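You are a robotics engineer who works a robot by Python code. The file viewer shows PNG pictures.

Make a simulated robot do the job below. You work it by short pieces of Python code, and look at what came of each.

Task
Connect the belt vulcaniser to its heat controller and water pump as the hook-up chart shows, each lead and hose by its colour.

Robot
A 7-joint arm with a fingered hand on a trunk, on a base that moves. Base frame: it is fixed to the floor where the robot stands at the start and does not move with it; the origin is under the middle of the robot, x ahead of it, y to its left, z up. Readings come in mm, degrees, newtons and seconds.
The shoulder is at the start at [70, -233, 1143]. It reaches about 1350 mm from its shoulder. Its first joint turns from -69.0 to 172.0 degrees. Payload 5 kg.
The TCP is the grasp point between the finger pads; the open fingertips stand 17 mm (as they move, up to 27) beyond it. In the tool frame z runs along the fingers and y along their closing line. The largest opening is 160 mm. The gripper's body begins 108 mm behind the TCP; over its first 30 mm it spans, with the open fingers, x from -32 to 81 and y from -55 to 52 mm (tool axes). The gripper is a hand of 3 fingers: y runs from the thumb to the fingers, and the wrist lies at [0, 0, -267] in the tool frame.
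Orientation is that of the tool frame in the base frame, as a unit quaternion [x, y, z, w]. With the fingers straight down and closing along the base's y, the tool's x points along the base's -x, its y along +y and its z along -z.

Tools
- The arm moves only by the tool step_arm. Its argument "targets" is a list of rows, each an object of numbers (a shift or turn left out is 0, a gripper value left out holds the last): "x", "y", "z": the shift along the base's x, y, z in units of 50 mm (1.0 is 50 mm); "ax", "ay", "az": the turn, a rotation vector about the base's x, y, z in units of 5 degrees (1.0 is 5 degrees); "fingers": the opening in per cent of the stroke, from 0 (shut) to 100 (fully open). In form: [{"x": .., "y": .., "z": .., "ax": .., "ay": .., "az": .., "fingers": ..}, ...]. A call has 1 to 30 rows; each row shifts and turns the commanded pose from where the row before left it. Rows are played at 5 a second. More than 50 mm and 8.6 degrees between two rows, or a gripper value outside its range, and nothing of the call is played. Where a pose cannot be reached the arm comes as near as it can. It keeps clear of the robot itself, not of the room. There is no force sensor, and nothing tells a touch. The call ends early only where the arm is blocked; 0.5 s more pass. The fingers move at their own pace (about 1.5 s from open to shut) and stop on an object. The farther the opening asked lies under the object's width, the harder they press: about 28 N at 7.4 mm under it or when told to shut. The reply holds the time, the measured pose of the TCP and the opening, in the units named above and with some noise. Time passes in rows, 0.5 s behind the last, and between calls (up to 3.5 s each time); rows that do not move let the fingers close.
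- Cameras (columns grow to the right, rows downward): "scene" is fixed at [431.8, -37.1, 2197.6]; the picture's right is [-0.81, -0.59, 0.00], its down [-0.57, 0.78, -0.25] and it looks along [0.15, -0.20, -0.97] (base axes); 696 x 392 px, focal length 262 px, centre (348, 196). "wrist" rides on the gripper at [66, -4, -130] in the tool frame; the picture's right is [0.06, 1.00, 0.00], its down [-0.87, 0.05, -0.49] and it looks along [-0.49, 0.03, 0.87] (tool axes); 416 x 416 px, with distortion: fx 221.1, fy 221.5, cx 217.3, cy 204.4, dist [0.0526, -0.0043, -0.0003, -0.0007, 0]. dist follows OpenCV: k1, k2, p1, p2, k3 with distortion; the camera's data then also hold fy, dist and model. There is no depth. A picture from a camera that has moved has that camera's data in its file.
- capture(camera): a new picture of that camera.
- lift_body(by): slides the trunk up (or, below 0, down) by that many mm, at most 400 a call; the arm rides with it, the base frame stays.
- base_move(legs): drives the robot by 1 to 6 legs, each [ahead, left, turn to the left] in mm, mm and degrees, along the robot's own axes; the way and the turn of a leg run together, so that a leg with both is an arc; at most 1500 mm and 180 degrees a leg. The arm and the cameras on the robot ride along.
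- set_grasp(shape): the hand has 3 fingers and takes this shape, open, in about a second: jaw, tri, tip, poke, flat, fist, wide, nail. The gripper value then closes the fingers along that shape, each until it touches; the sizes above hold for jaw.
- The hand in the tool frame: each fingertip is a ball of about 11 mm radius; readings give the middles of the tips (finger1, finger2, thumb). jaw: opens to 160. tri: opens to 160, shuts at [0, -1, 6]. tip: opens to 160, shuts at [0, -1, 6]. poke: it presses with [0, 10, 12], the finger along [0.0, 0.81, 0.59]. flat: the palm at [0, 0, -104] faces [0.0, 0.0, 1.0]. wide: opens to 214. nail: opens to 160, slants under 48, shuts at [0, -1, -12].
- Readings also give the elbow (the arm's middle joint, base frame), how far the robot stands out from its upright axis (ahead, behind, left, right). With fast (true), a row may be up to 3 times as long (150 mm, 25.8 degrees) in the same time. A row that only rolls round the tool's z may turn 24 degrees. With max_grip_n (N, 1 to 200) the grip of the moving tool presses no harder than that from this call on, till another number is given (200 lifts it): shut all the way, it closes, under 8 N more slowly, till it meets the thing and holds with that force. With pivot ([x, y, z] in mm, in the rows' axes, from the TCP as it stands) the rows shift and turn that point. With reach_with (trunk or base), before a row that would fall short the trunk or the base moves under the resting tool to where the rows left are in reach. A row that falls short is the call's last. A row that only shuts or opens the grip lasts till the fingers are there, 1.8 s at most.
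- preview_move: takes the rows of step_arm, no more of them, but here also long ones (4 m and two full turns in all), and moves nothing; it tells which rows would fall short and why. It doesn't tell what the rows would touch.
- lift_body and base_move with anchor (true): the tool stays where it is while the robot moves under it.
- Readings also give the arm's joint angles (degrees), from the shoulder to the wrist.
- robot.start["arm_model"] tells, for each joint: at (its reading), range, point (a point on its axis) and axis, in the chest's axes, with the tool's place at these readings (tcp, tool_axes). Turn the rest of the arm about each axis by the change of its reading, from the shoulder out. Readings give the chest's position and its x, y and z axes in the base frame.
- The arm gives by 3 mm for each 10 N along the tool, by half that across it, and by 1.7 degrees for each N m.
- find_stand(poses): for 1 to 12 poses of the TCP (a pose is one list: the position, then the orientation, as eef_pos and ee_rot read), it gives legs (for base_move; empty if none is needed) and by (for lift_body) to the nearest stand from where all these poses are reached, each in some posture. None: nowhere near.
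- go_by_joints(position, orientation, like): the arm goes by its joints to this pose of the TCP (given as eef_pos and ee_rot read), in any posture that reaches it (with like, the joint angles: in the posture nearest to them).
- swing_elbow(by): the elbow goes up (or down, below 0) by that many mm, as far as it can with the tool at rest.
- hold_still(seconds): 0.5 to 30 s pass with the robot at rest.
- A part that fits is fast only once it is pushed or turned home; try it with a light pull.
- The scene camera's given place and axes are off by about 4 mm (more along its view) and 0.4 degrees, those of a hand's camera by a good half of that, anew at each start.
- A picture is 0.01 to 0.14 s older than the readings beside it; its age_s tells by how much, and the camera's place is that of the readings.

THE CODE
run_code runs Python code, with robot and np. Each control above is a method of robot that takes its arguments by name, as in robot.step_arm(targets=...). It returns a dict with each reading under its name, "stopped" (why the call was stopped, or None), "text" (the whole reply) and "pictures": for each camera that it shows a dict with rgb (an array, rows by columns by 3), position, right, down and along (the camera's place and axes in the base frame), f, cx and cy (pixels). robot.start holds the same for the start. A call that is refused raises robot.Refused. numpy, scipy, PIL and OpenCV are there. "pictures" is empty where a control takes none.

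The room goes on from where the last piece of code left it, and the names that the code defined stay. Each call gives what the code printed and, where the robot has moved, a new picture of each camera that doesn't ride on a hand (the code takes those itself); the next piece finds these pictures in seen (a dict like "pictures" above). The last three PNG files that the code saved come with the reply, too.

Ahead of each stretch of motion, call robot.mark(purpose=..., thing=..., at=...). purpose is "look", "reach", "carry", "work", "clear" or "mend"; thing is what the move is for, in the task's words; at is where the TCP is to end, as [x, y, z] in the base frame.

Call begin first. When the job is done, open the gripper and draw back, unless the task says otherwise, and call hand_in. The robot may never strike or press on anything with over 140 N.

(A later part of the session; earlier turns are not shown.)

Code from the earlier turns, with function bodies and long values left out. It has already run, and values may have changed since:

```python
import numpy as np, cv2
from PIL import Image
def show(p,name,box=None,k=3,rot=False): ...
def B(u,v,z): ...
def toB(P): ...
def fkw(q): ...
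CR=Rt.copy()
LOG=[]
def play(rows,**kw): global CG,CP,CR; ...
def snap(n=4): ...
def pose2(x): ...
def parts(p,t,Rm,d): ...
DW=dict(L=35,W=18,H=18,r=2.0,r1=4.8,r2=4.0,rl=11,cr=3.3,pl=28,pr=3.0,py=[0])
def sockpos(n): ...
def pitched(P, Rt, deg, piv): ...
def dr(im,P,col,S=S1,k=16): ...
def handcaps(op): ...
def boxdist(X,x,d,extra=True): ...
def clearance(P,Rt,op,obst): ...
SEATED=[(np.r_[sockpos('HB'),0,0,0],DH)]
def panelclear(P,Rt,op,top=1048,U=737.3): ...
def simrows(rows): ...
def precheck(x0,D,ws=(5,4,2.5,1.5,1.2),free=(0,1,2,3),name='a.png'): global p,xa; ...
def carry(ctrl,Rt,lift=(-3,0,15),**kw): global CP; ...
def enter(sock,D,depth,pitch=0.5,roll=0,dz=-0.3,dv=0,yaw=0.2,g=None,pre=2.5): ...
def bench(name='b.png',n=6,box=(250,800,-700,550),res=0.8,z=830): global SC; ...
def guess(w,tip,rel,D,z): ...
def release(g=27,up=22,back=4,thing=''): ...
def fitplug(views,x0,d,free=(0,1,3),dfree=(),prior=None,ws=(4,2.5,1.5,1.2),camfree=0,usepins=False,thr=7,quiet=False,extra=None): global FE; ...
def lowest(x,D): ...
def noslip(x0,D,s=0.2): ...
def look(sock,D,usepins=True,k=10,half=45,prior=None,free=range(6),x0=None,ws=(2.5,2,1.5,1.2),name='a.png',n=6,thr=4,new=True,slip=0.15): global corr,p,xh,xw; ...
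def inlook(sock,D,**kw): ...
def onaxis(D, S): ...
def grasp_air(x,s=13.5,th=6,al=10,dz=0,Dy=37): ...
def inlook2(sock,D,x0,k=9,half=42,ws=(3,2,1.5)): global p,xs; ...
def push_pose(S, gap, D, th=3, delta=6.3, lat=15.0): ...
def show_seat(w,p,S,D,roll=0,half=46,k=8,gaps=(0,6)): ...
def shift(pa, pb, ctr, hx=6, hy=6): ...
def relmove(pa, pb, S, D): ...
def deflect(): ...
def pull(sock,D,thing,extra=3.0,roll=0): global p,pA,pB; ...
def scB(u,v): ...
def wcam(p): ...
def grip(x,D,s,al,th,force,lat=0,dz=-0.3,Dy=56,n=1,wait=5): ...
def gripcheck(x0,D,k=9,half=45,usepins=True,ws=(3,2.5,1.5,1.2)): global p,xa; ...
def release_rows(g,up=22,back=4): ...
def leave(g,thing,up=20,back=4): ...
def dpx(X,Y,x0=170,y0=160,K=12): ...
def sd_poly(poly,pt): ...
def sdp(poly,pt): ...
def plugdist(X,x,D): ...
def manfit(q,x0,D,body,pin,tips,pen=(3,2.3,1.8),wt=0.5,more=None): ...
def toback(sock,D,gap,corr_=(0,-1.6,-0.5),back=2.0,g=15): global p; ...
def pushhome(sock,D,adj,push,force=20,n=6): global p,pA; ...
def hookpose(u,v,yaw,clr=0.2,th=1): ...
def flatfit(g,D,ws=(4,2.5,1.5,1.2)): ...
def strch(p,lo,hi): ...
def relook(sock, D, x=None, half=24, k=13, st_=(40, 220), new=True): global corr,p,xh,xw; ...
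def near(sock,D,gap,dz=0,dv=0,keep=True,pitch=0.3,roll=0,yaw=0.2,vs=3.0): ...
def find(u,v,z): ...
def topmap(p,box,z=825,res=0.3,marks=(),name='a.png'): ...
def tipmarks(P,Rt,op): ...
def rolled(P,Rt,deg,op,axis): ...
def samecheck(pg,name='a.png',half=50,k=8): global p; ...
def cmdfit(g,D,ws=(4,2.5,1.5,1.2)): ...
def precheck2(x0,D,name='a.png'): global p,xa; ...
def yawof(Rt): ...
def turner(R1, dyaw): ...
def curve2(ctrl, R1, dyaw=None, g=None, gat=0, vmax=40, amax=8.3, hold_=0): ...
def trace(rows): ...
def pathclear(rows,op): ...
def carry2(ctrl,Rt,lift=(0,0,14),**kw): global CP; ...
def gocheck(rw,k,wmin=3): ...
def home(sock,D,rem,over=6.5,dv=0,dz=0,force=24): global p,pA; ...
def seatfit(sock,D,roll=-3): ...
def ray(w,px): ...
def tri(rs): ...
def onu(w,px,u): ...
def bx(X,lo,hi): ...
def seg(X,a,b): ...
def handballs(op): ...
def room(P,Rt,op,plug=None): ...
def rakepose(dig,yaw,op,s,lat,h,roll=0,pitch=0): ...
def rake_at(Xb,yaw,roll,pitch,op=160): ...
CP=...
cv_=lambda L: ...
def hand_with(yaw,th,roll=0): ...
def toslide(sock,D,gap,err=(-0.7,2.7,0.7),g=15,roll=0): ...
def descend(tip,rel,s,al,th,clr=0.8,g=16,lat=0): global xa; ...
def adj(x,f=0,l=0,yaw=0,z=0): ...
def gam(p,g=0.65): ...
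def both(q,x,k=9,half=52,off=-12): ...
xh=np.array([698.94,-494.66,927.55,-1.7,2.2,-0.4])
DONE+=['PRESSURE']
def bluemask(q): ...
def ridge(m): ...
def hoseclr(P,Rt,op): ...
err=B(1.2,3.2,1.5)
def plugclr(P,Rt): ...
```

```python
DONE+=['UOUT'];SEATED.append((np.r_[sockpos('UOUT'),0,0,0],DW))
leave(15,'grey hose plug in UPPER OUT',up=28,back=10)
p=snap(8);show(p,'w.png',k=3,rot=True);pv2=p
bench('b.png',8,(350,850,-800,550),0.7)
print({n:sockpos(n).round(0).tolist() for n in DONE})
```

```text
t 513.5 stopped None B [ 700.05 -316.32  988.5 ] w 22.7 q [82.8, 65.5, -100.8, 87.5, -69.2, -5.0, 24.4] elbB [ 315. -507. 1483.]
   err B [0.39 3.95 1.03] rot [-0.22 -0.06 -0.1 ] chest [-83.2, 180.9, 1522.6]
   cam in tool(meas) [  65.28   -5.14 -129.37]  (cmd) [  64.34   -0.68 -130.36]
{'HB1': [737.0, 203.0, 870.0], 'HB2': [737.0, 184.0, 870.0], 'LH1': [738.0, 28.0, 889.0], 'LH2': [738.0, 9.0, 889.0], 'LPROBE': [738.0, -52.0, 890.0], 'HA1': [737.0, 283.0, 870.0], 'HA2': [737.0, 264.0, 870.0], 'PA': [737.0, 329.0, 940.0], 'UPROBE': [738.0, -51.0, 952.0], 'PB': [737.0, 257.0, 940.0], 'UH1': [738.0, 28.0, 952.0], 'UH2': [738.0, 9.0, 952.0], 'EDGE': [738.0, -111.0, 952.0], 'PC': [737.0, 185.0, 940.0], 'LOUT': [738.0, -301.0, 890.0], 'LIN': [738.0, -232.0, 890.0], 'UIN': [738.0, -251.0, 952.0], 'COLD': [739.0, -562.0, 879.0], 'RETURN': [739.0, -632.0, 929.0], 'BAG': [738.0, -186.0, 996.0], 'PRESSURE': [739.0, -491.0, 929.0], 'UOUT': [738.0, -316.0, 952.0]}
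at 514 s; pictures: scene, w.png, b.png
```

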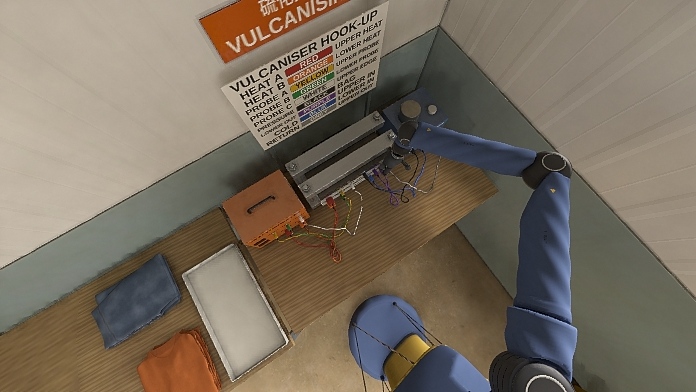

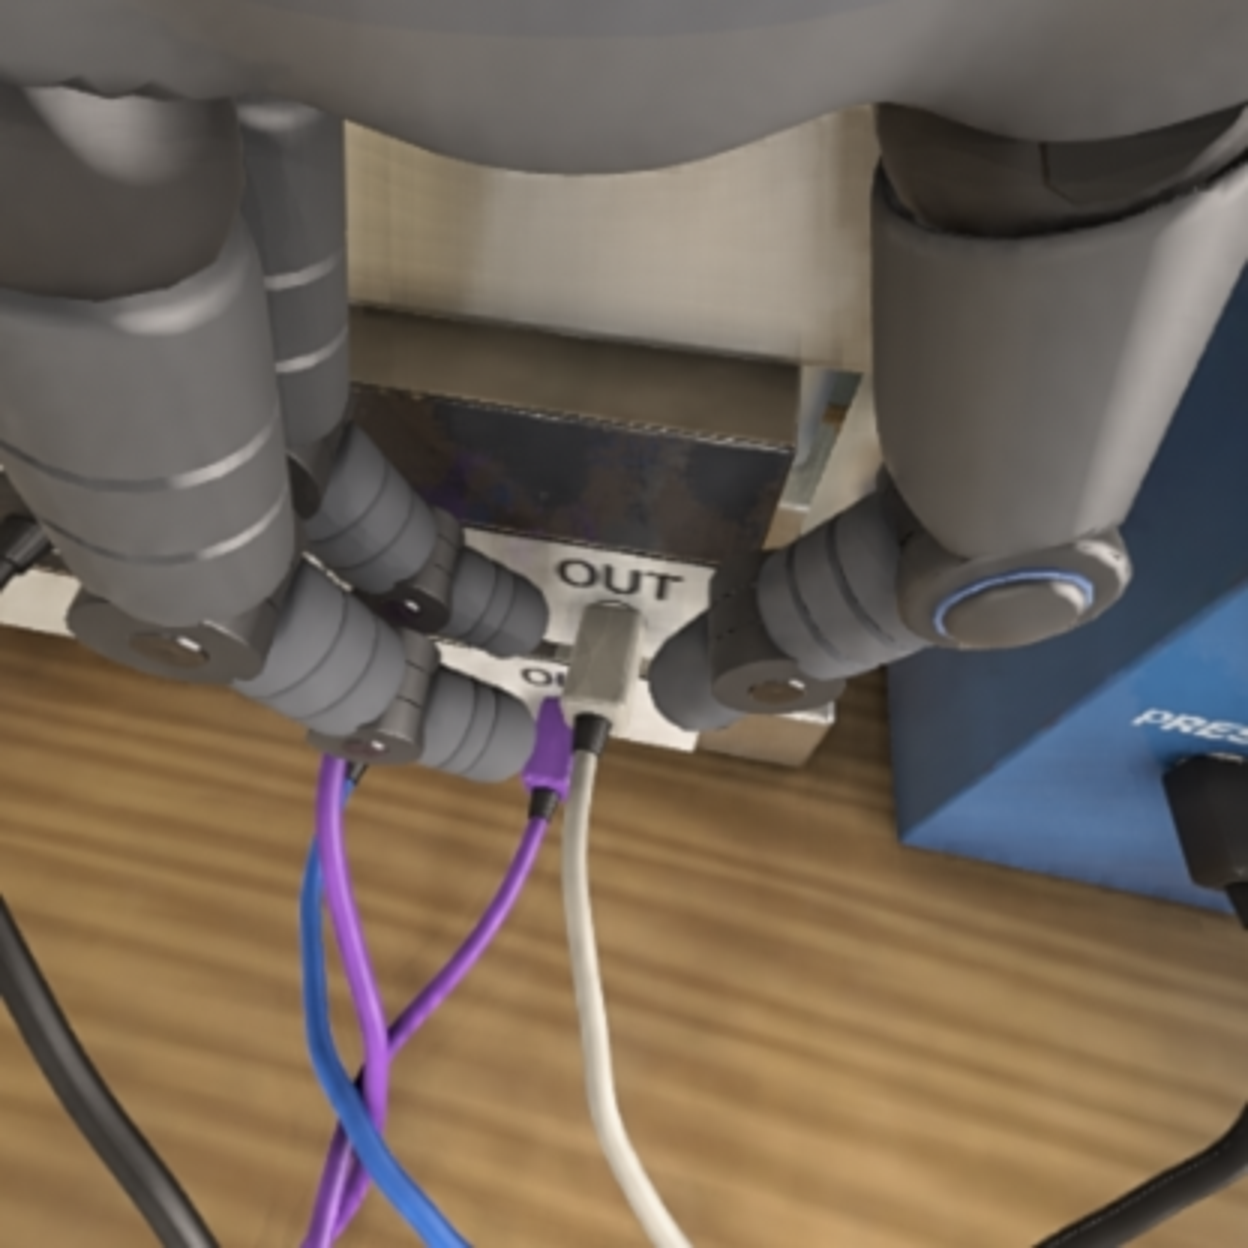

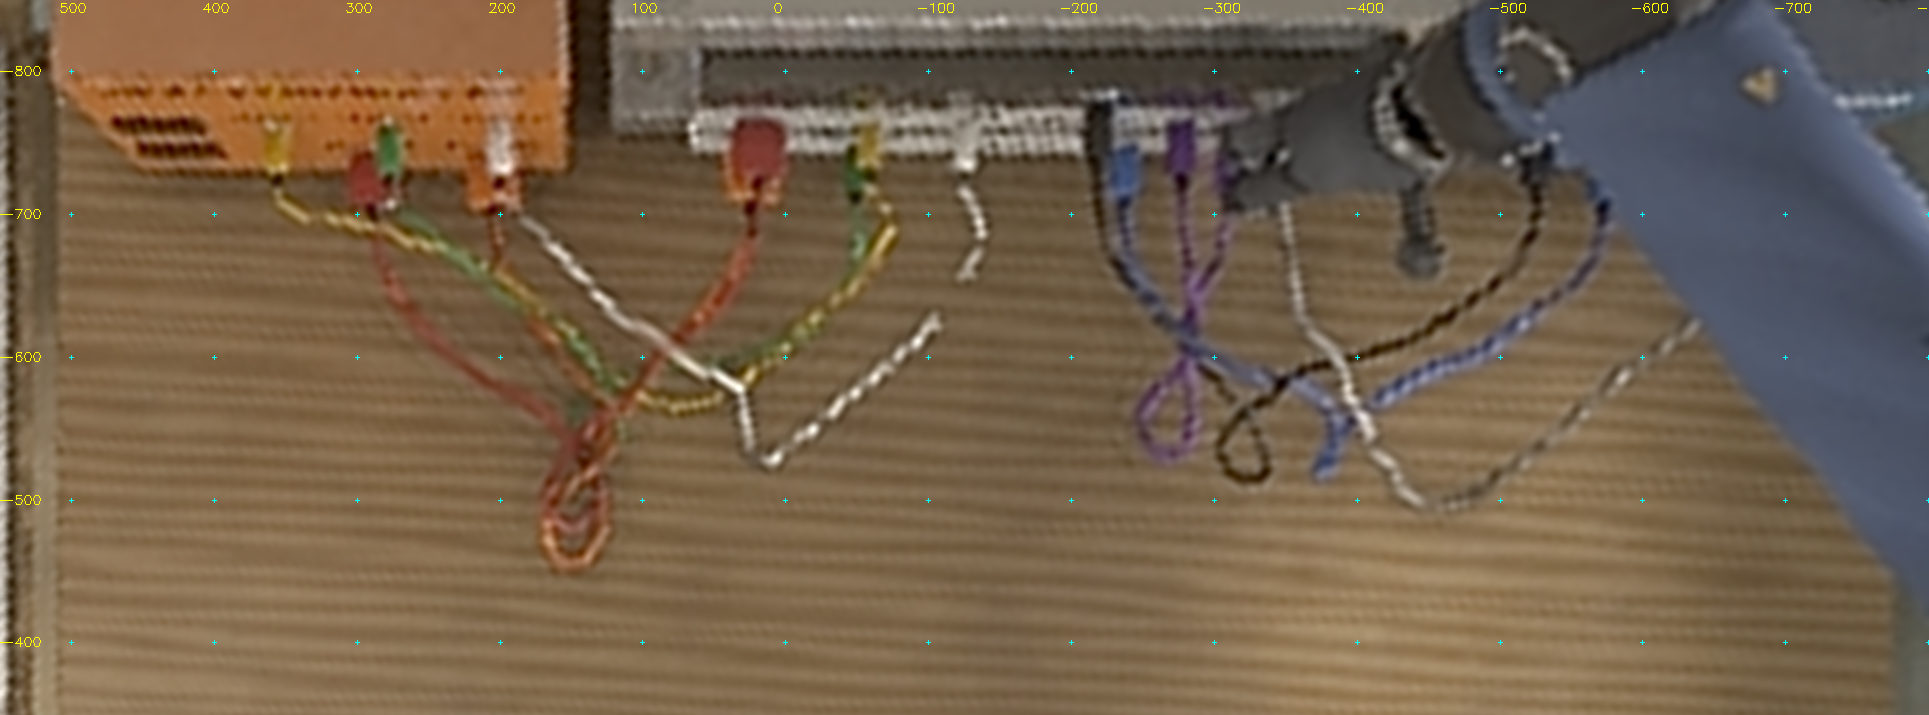

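```python
Pf=B(500,-230,1120);Rf=CR.copy()
rw=curve2([CP+B(-55,0,80),Pf],Rf,g=100,gat=2,vmax=42)
for a,b in trace(rw): print(toB(a).round(0),room(a+err,b,24))
print(robot.preview_move(targets=rw)['text'][:120])
robot.mark(purpose='clear',thing='belt vulcaniser, leads and hoses',at=Pf.tolist())
r=play(rw);p=snap(10);pv3=p;show(p,'w.png',k=4,rot=True)
bench('b.png',8,(350,850,-800,550),0.7)
```

```text
[ 687. -319. 1004.] {'platen': 27.5, 'beam': 54.0, 'rod': 70.3, 'pump': 90.0, 'seated': 31.9, 'hoseA': 98.9, 'bench': 165.4}
[ 666. -314. 1026.] {'platen': 48.7, 'beam': 73.0, 'rod': 91.9, 'pump': 114.0, 'seated': 59.1, 'hoseA': 122.3, 'bench': 187.7}
[ 638. -304. 1050.] {'platen': 80.1, 'beam': 101.0, 'rod': 122.8, 'pump': 145.8, 'seated': 91.2, 'hoseA': 151.5, 'bench': 211.0}
[ 606. -290. 1071.] {'platen': 117.4, 'beam': 133.2, 'rod': 160.7, 'pump': 184.2, 'seated': 113.7, 'hoseA': 179.4, 'bench': 232.4}
[ 573. -273. 1089.] {'platen': 154.7, 'beam': 166.2, 'rod': 200.2, 'pump': 224.2, 'seated': 137.3, 'hoseA': 206.8, 'bench': 250.4}
[ 542. -256. 1103.] {'platen': 188.4, 'beam': 197.5, 'rod': 237.0, 'pump': 261.4, 'seated': 163.2, 'hoseA': 233.6, 'bench': 264.6}
[ 517. -240. 1114.] {'platen': 215.6, 'beam': 223.7, 'rod': 267.4, 'pump': 292.2, 'seated': 186.5, 'hoseA': 256.5, 'bench': 274.9}
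[ 500. -230. 1120.] {'platen': 233.7, 'beam': 241.4, 'rod': 287.9, 'pump': 312.9, 'seated': 203.0, 'hoseA': 272.0, 'bench': 281.3}
every row is in reach
fingertips at the last pose, as now bent (base frame): [[380.0, -366.0, 1114.0], [409.0, -372.0, 1
t 515.6 stopped None B [ 503.42 -227.56 1121.9 ] w 159.6 q [89.1, 76.4, -94.4, 124.1, -83.9, -7.3, 50.2] elbB [ 230. -567. 1518.]
   err B [3.42 2.44 1.9 ] rot [-0.22 -0.06 -0.1 ] chest [-85.3, 182.7, 1524.1]
   cam in tool(meas) [  65.51   -3.75 -129.11]  (cmd) [  61.73   -1.21 -130.74]
at 516 s; pictures: scene, w.png, b.png
```

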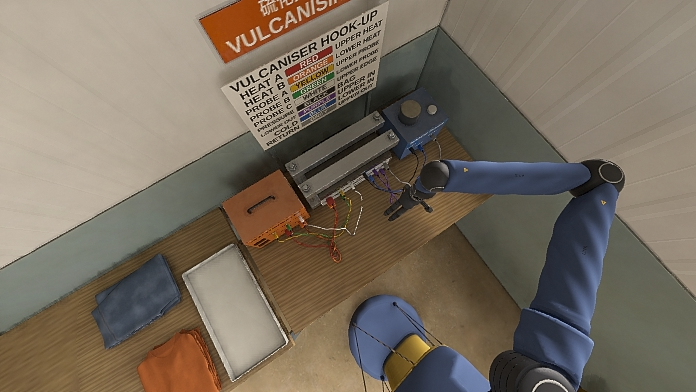

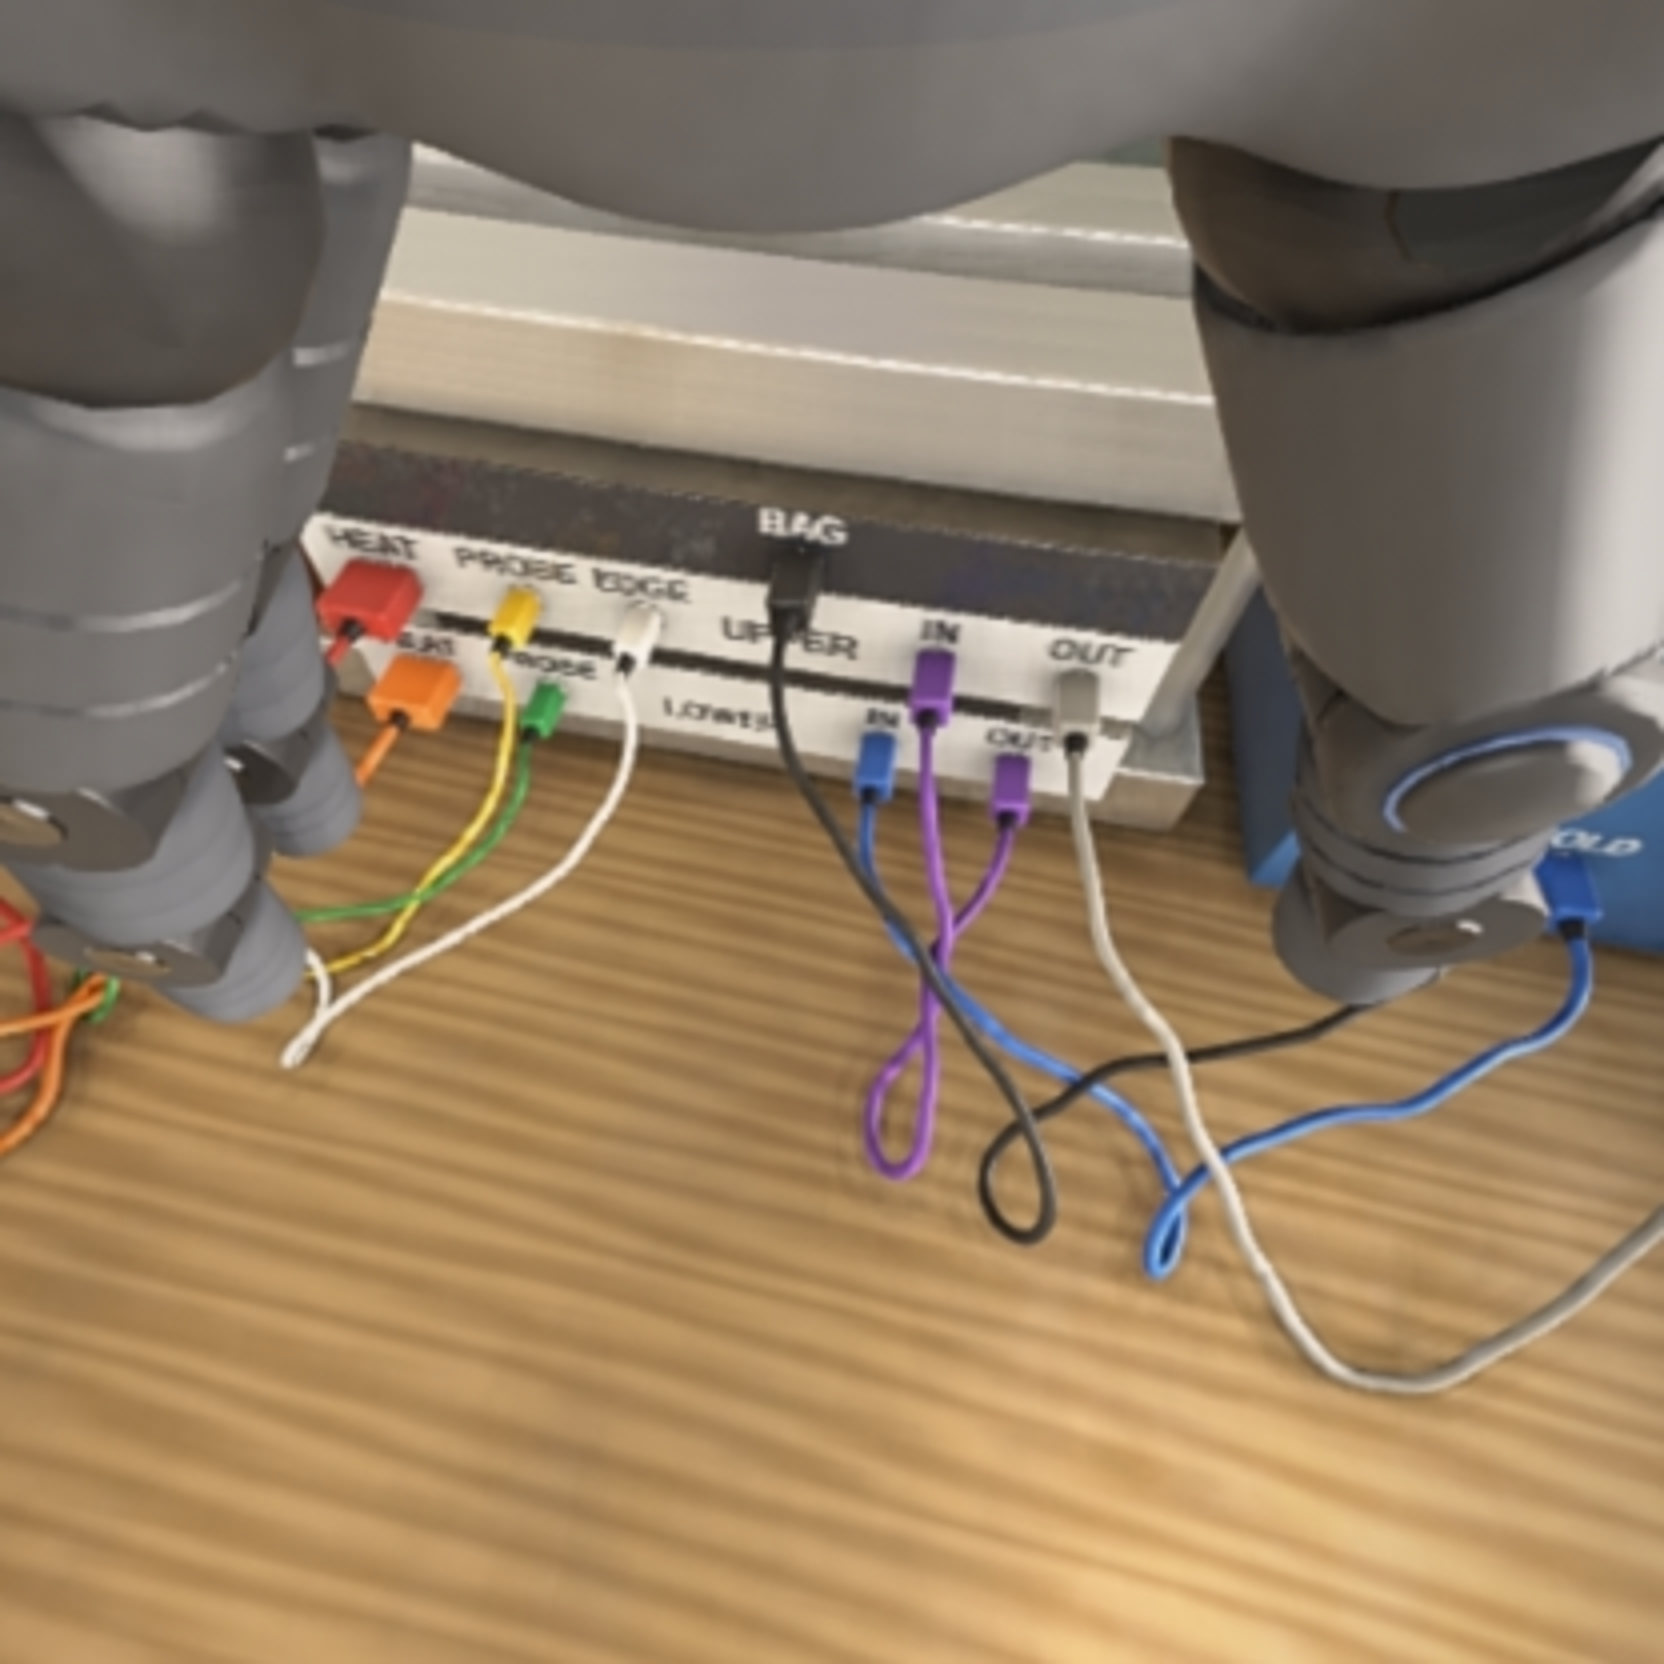

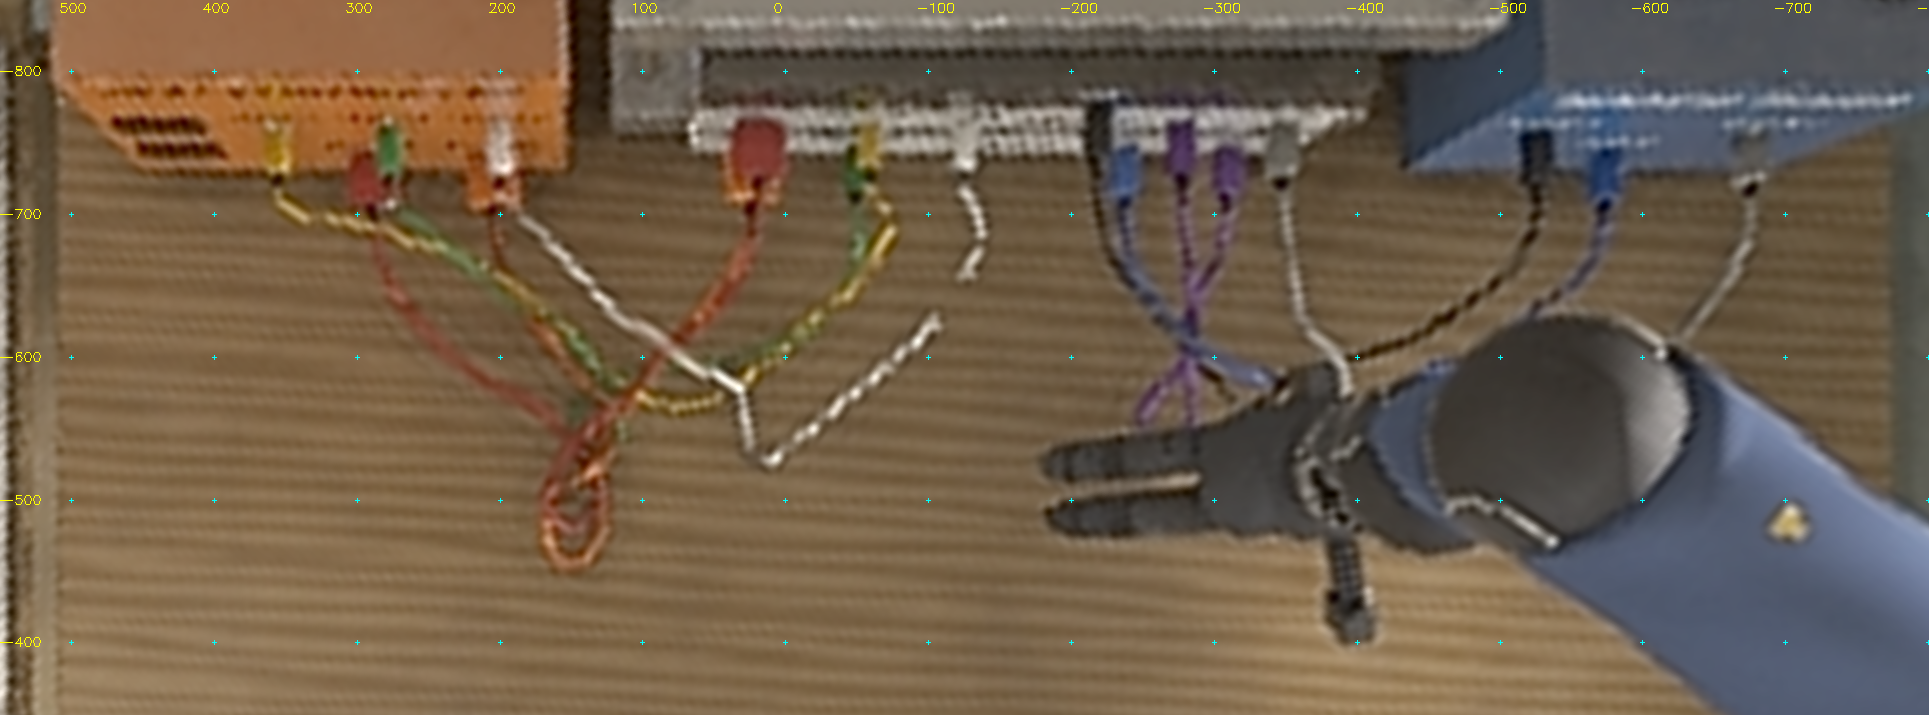

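```python
w=wcam(pv3);k=11
box=(130,195,345,270)
im=np.array(Image.fromarray(gam(pv3,0.85)['rgb']).crop(box).resize(((box[2]-box[0])*9,(box[3]-box[1])*9),Image.BICUBIC));raw=im.copy()
for x,d in SEATED:
    t,Rm=pose2(x)
    if not(-360<x[1]<60): continue
    pa=parts(w,t,Rm,d)
    for q_ in (pa['body'],pa['rel']): cv2.polylines(im,[((q_-box[:2]+0.5)*9*16).astype(np.int32)],True,(0,255,255),1,cv2.LINE_AA,4)
Image.fromarray(np.vstack([im[::-1,::-1],raw[::-1,::-1]])).save('a.png');print(len(SEATED))
fr=[robot.capture(camera='scene')['pictures']['scene']['rgb'].astype(float) for _ in range(8)];now=np.mean(fr,0)
st0=robot.start['pictures']['scene']['rgb'].astype(float)
up=lambda a,k:np.array(Image.fromarray(a.clip(0,255).astype(np.uint8)).resize((int(a.shape[1]*k),int(a.shape[0]*k)),Image.BICUBIC))
Image.fromarray(np.vstack([up(st0[:,60:540],2),up(now[:,60:540],2)])).save('b.png')
Image.fromarray(np.array(Image.fromarray(up(now[0:165,210:400],8)).rotate(-24,Image.BICUBIC))).save('c.png')
```

```text
18
at 516 s; pictures: a.png, b.png, c.png
```

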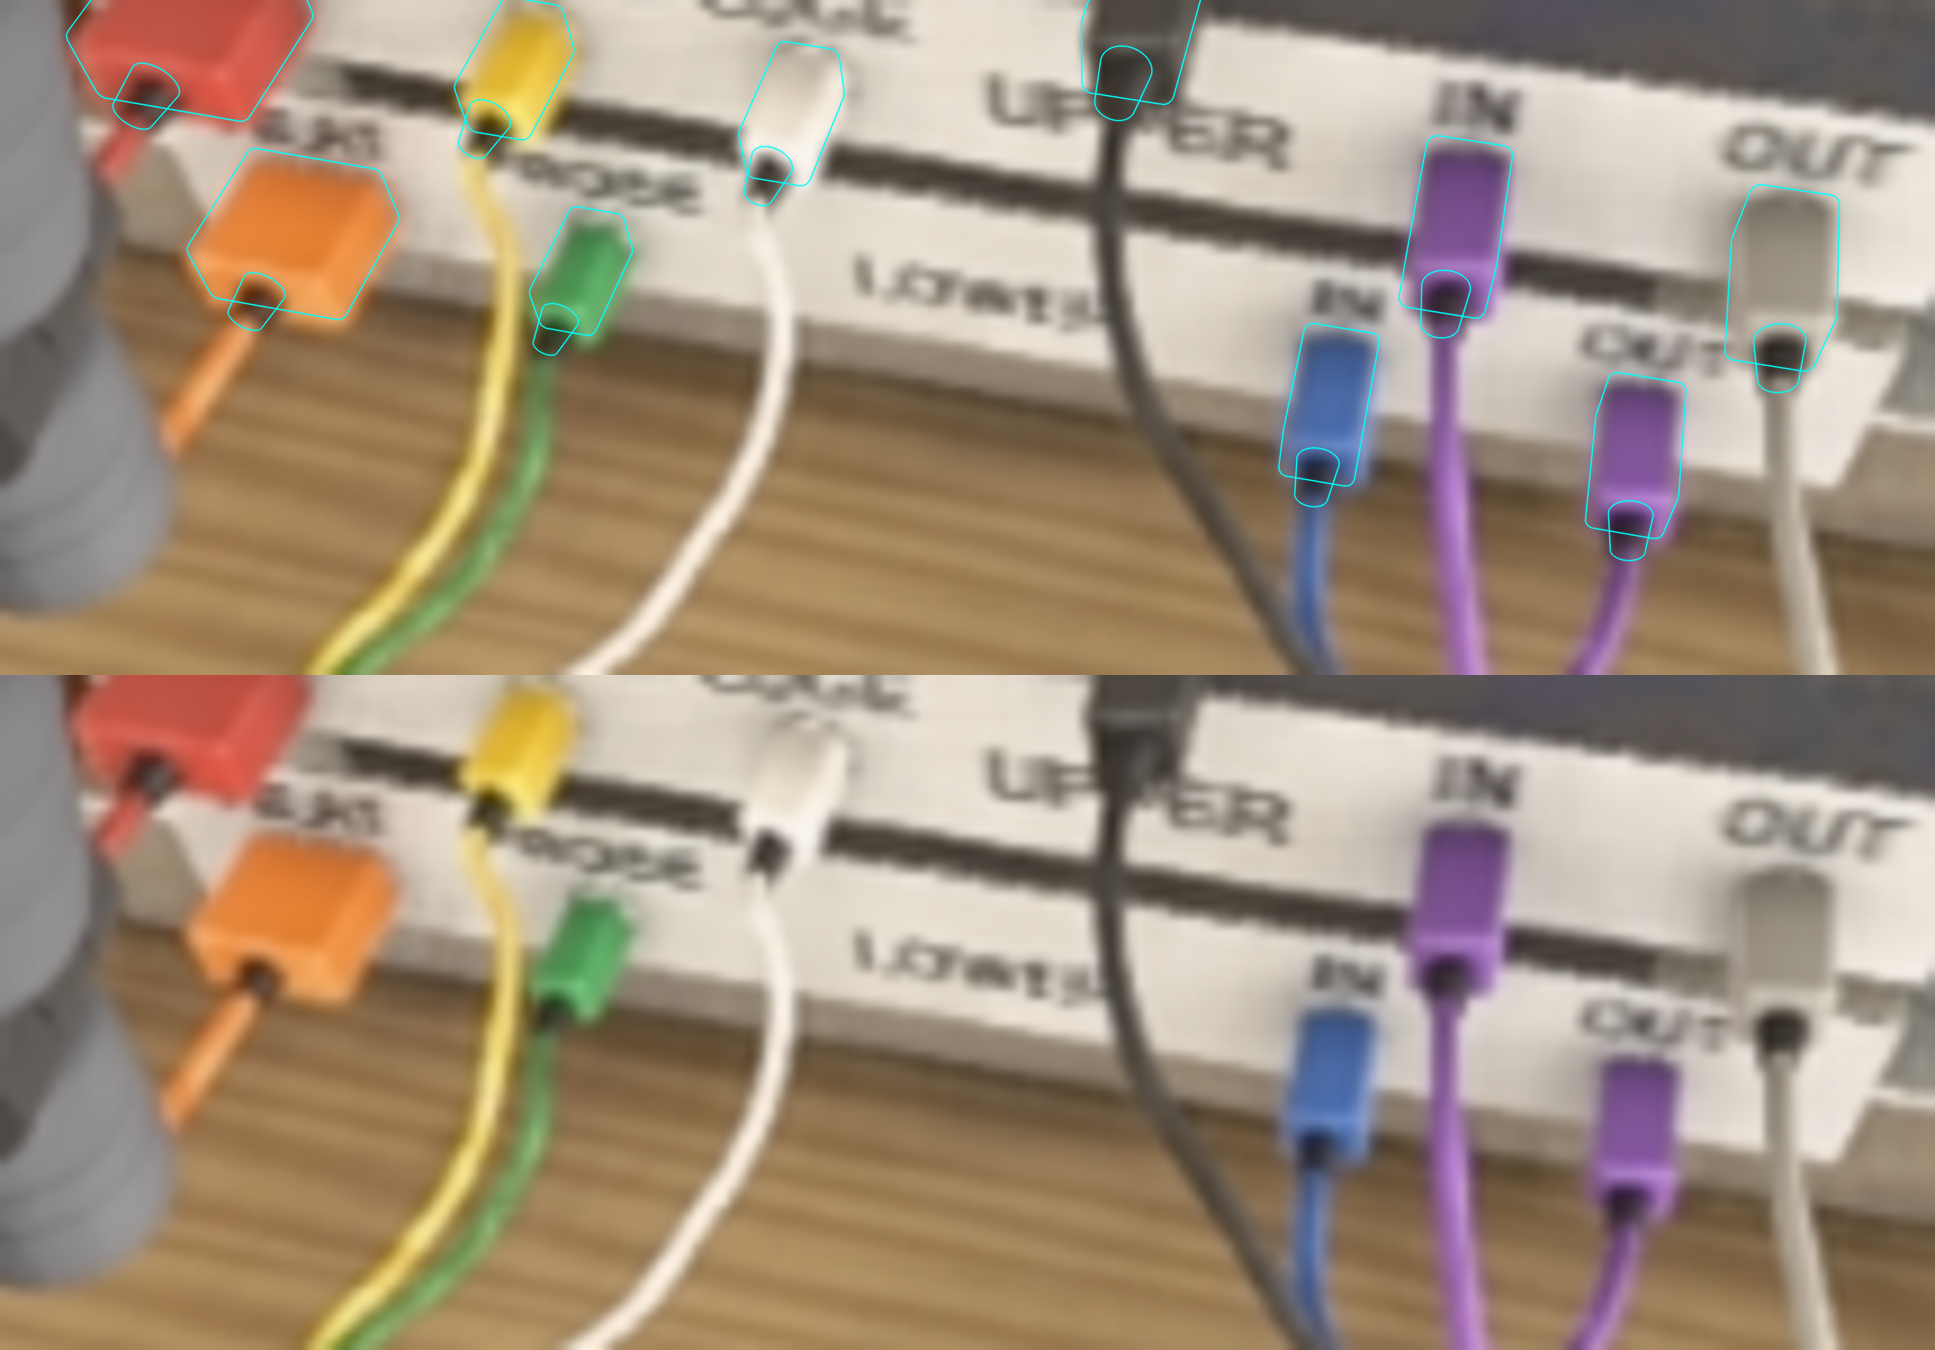

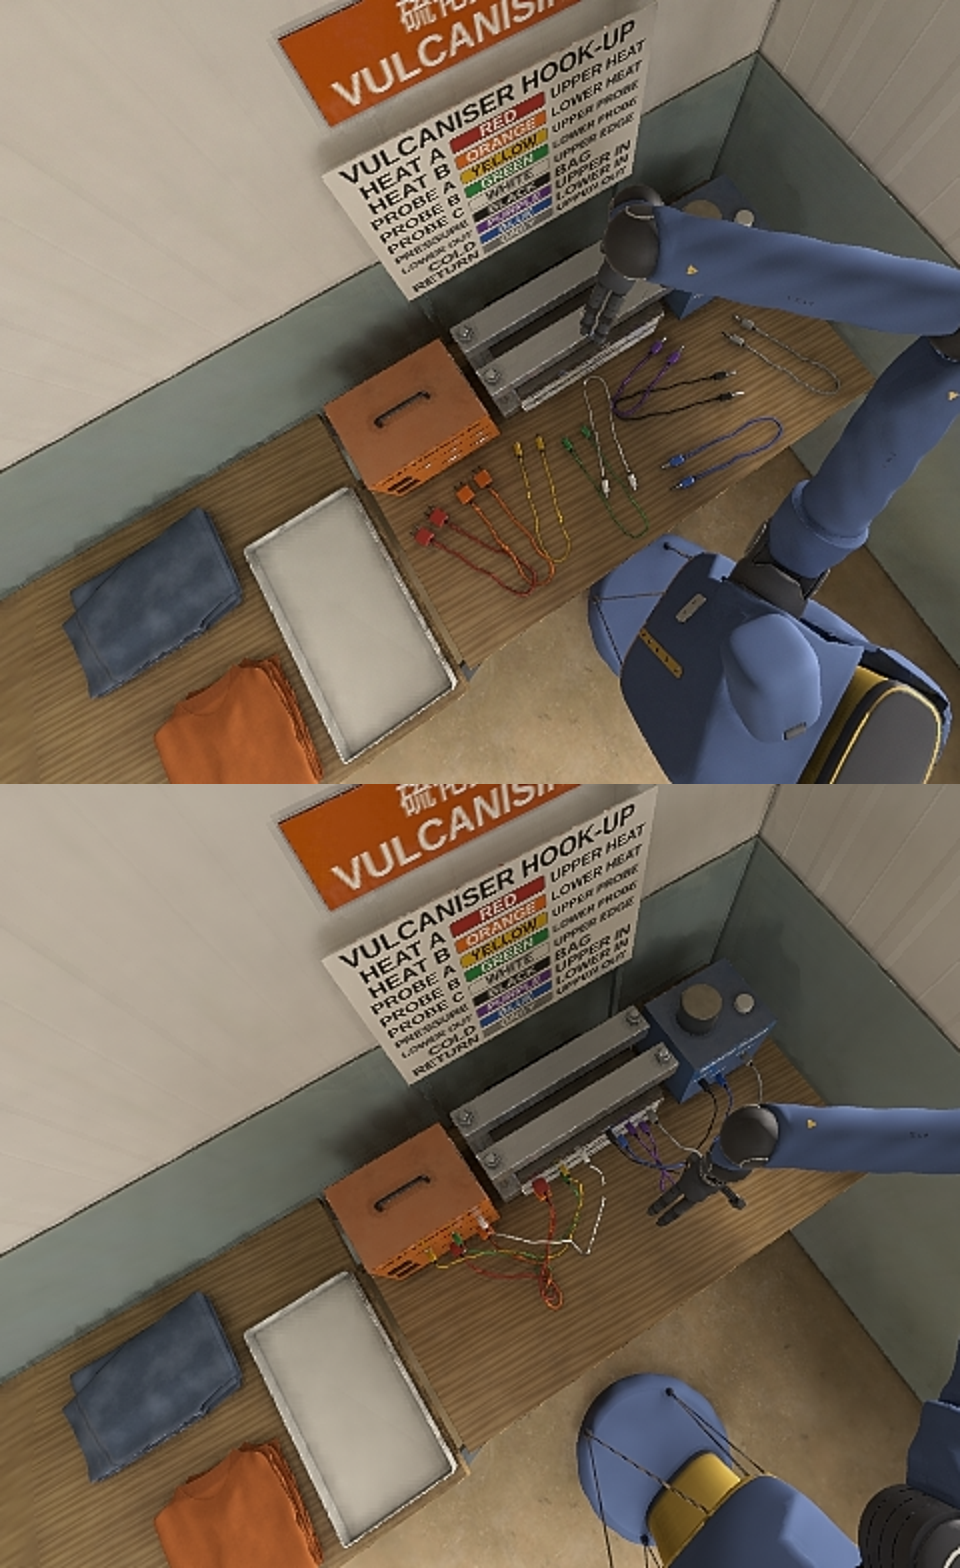

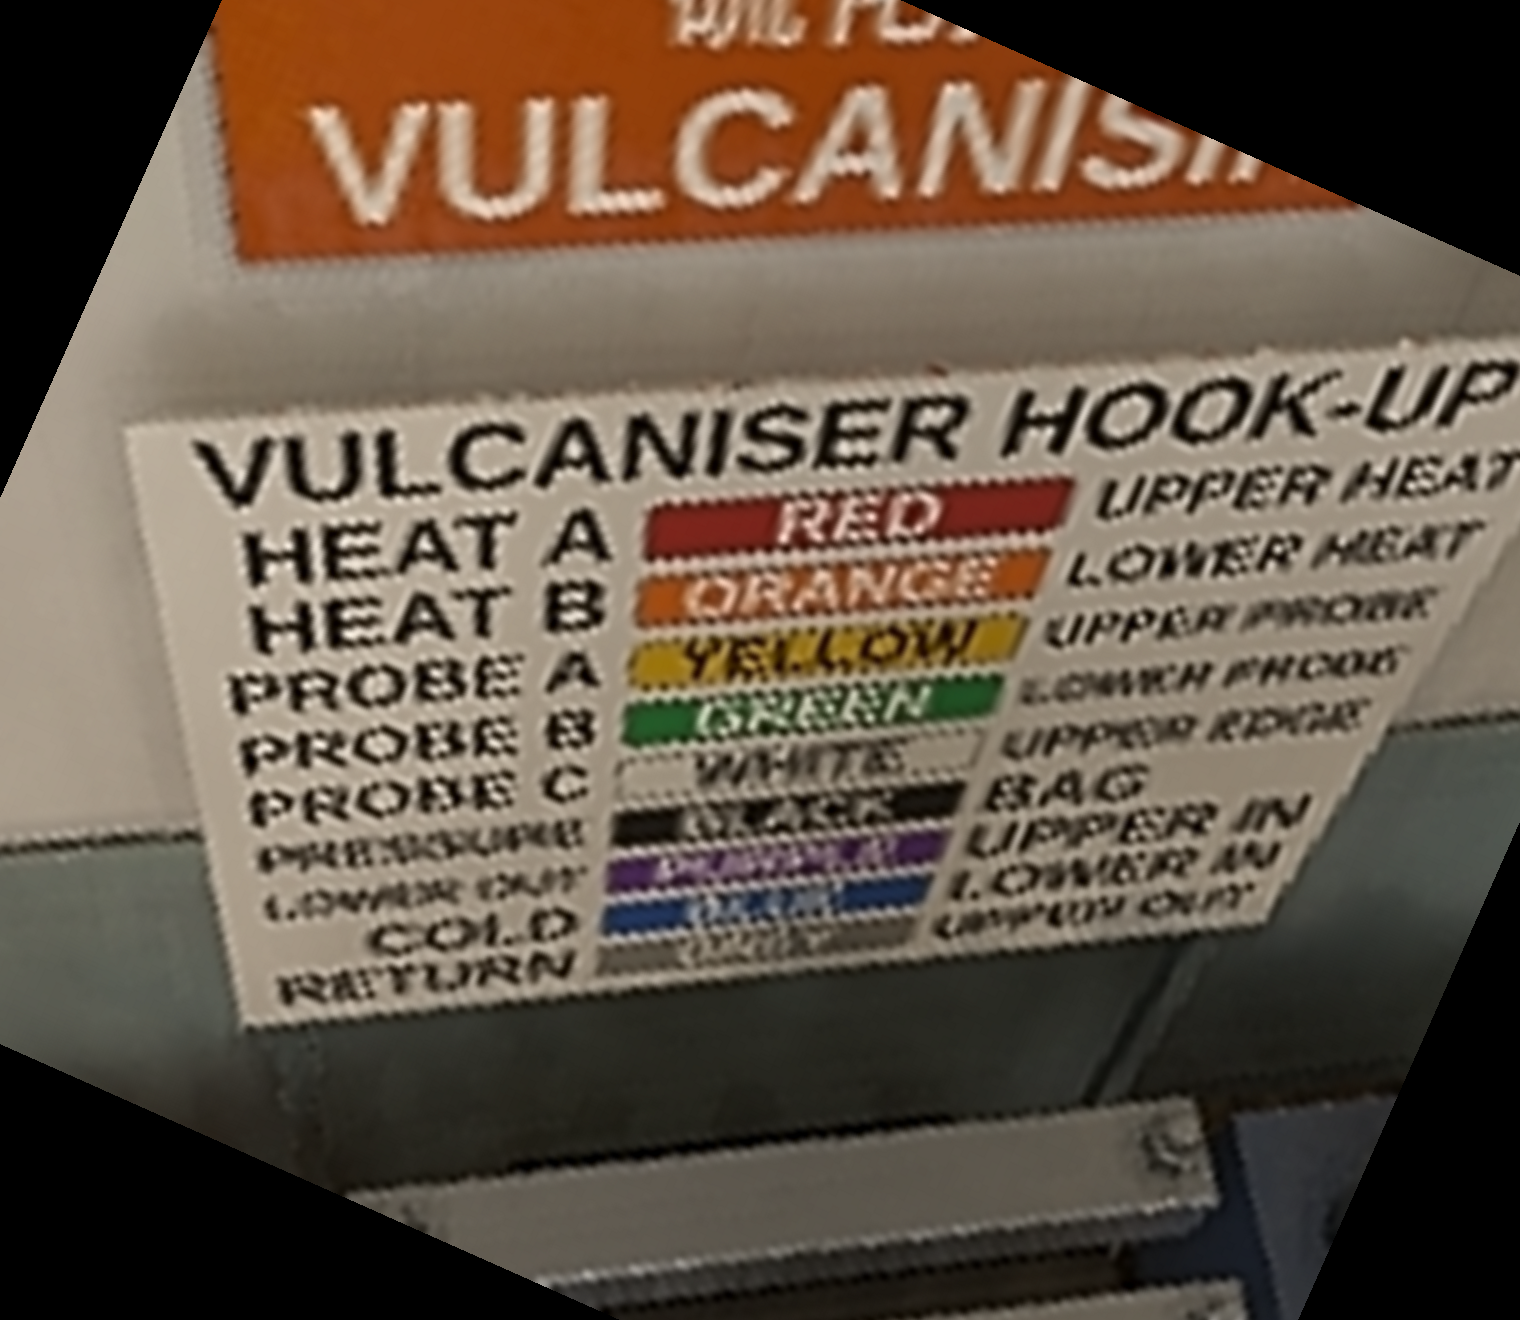

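```python
idx=[i for i,q in enumerate(LOG) if 'pos' in q and toB(q['pos'])[0]>660 and toB(q['pos'])[1]>150]
print([(i,toB(LOG[i]['pos']).round(0).tolist()) for i in idx])
sel=[]
for n in ['HA1','HB1','PA','PB','PC']:
    S=sockpos(n);c_=[i for i in idx if abs(toB(LOG[i]['pos'])[1]-S[1])<22 and abs(toB(LOG[i]['pos'])[2]-S[2]-10)<30]
    sel.append(c_[0])
sel.append(idx[-1]);print(sel)
ims=[np.array(Image.fromarray(LOG[i]['rgb'][::-1,::-1]).resize((640,640),Image.BICUBIC)) for i in sel]
Image.fromarray(np.vstack([np.hstack(ims[:3]),np.hstack(ims[3:])])).save('a.png')
sc=dict(robot.capture(camera='scene')['pictures']['scene'])
def pj(X):
    d=X-np.array(sc['position']);z=d@np.array(sc['along']);return np.stack([sc['cx']+sc['f']*(d@np.array(sc['right']))/z,sc['cy']+sc['f']*(d@np.array(sc['down']))/z],-1)
# rectified top view; the dark tail of each plug should sit at the same offset from its seated place
out=[]
for (x,d) in SEATED:
    t,Rm=pose2(x);U,V=np.meshgrid(np.arange(20,-75,-0.3),np.arange(30,-30,-0.3),indexing='ij')
    X=t+np.stack([U,V,0*U],-1)@Rm.T;px=pj(X.reshape(-1,3)).reshape(*U.shape,2).astype(np.float32)
    o=cv2.remap((255*(now/255)**0.8).astype(np.float32),px[...,0],px[...,1],cv2.INTER_CUBIC).clip(0,255).astype(np.uint8).copy()
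    for u in (0,-d['L']): o[int((20-u)/0.3),::3]=(0,255,255)
    cv2.putText(o,'%d %d'%(x[1],x[2]),(3,14),0,0.5,(255,255,0),1);out.append((-x[1],o))
out=[o for _,o in sorted(out,key=lambda a:a[0])]
Image.fromarray(np.vstack([np.hstack(out[:9]),np.hstack(out[9:])])).save('b.png')
```

```text
[(9, [679.0, 193.0, 882.0]), (14, [685.0, 193.0, 880.0]), (15, [685.0, 193.0, 880.0]), (16, [686.0, 189.0, 879.0]), (17, [696.0, 188.0, 878.0]), (18, [708.0, 188.0, 880.0]), (19, [711.0, 190.0, 879.0]), (20, [711.0, 190.0, 879.0]), (21, [710.0, 190.0, 879.0]), (23, [666.0, 277.0, 839.0]), (24, [665.0, 309.0, 841.0]), (25, [677.0, 289.0, 840.0]), (26, [677.0, 289.0, 839.0]), (49, [681.0, 273.0, 878.0]), (50, [695.0, 271.0, 877.0]), (51, [707.0, 272.0, 879.0]), (52, [708.0, 272.0, 879.0]), (53, [707.0, 272.0, 879.0]), (57, [689.0, 329.0, 948.0]), (58, [689.0, 329.0, 948.0]), (61, [668.0, 384.0, 853.0]), (62, [667.0, 385.0, 839.0]), (63, [667.0, 384.0, 838.0]), (64, [695.0, 329.0, 948.0]), (65, [709.0, 327.0, 952.0]), (66, [712.0, 327.0, 952.0]), (67, [686.0, 324.0, 944.0]), (68, [695.0, 326.0, 944.0]), (69, [695.0, 326.0, 943.0]), (70, [694.0, 326.0, 943.0]), (101, [695.0, 256.0, 954.0]), (106, [698.0, 257.0, 950.0]), (107, [705.0, 258.0, 950.0]), (108, [713.0, 255.0, 950.0]), (109, [687.0, 253.0, 943.0]), (110, [696.0, 252.0, 943.0]), (111, [693.0, 252.0, 945.0]), (135, [700.0, 186.0, 951.0]), (136, [704.0, 184.0, 950.0]), (137, [708.0, 185.0, 949.0]), (138, [711.0, 184.0, 949.0]), (139, [685.0, 180.0, 944.0]), (140, [696.0, 181.0, 944.0]), (141, [694.0, 179.0, 945.0]), (142, [692.0, 181.0, 945.0]), (143, [684.0, 180.0, 973.0])]
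[49, 9, 57, 101, 135, 143]
at 516 s; pictures: a.png, b.png
```

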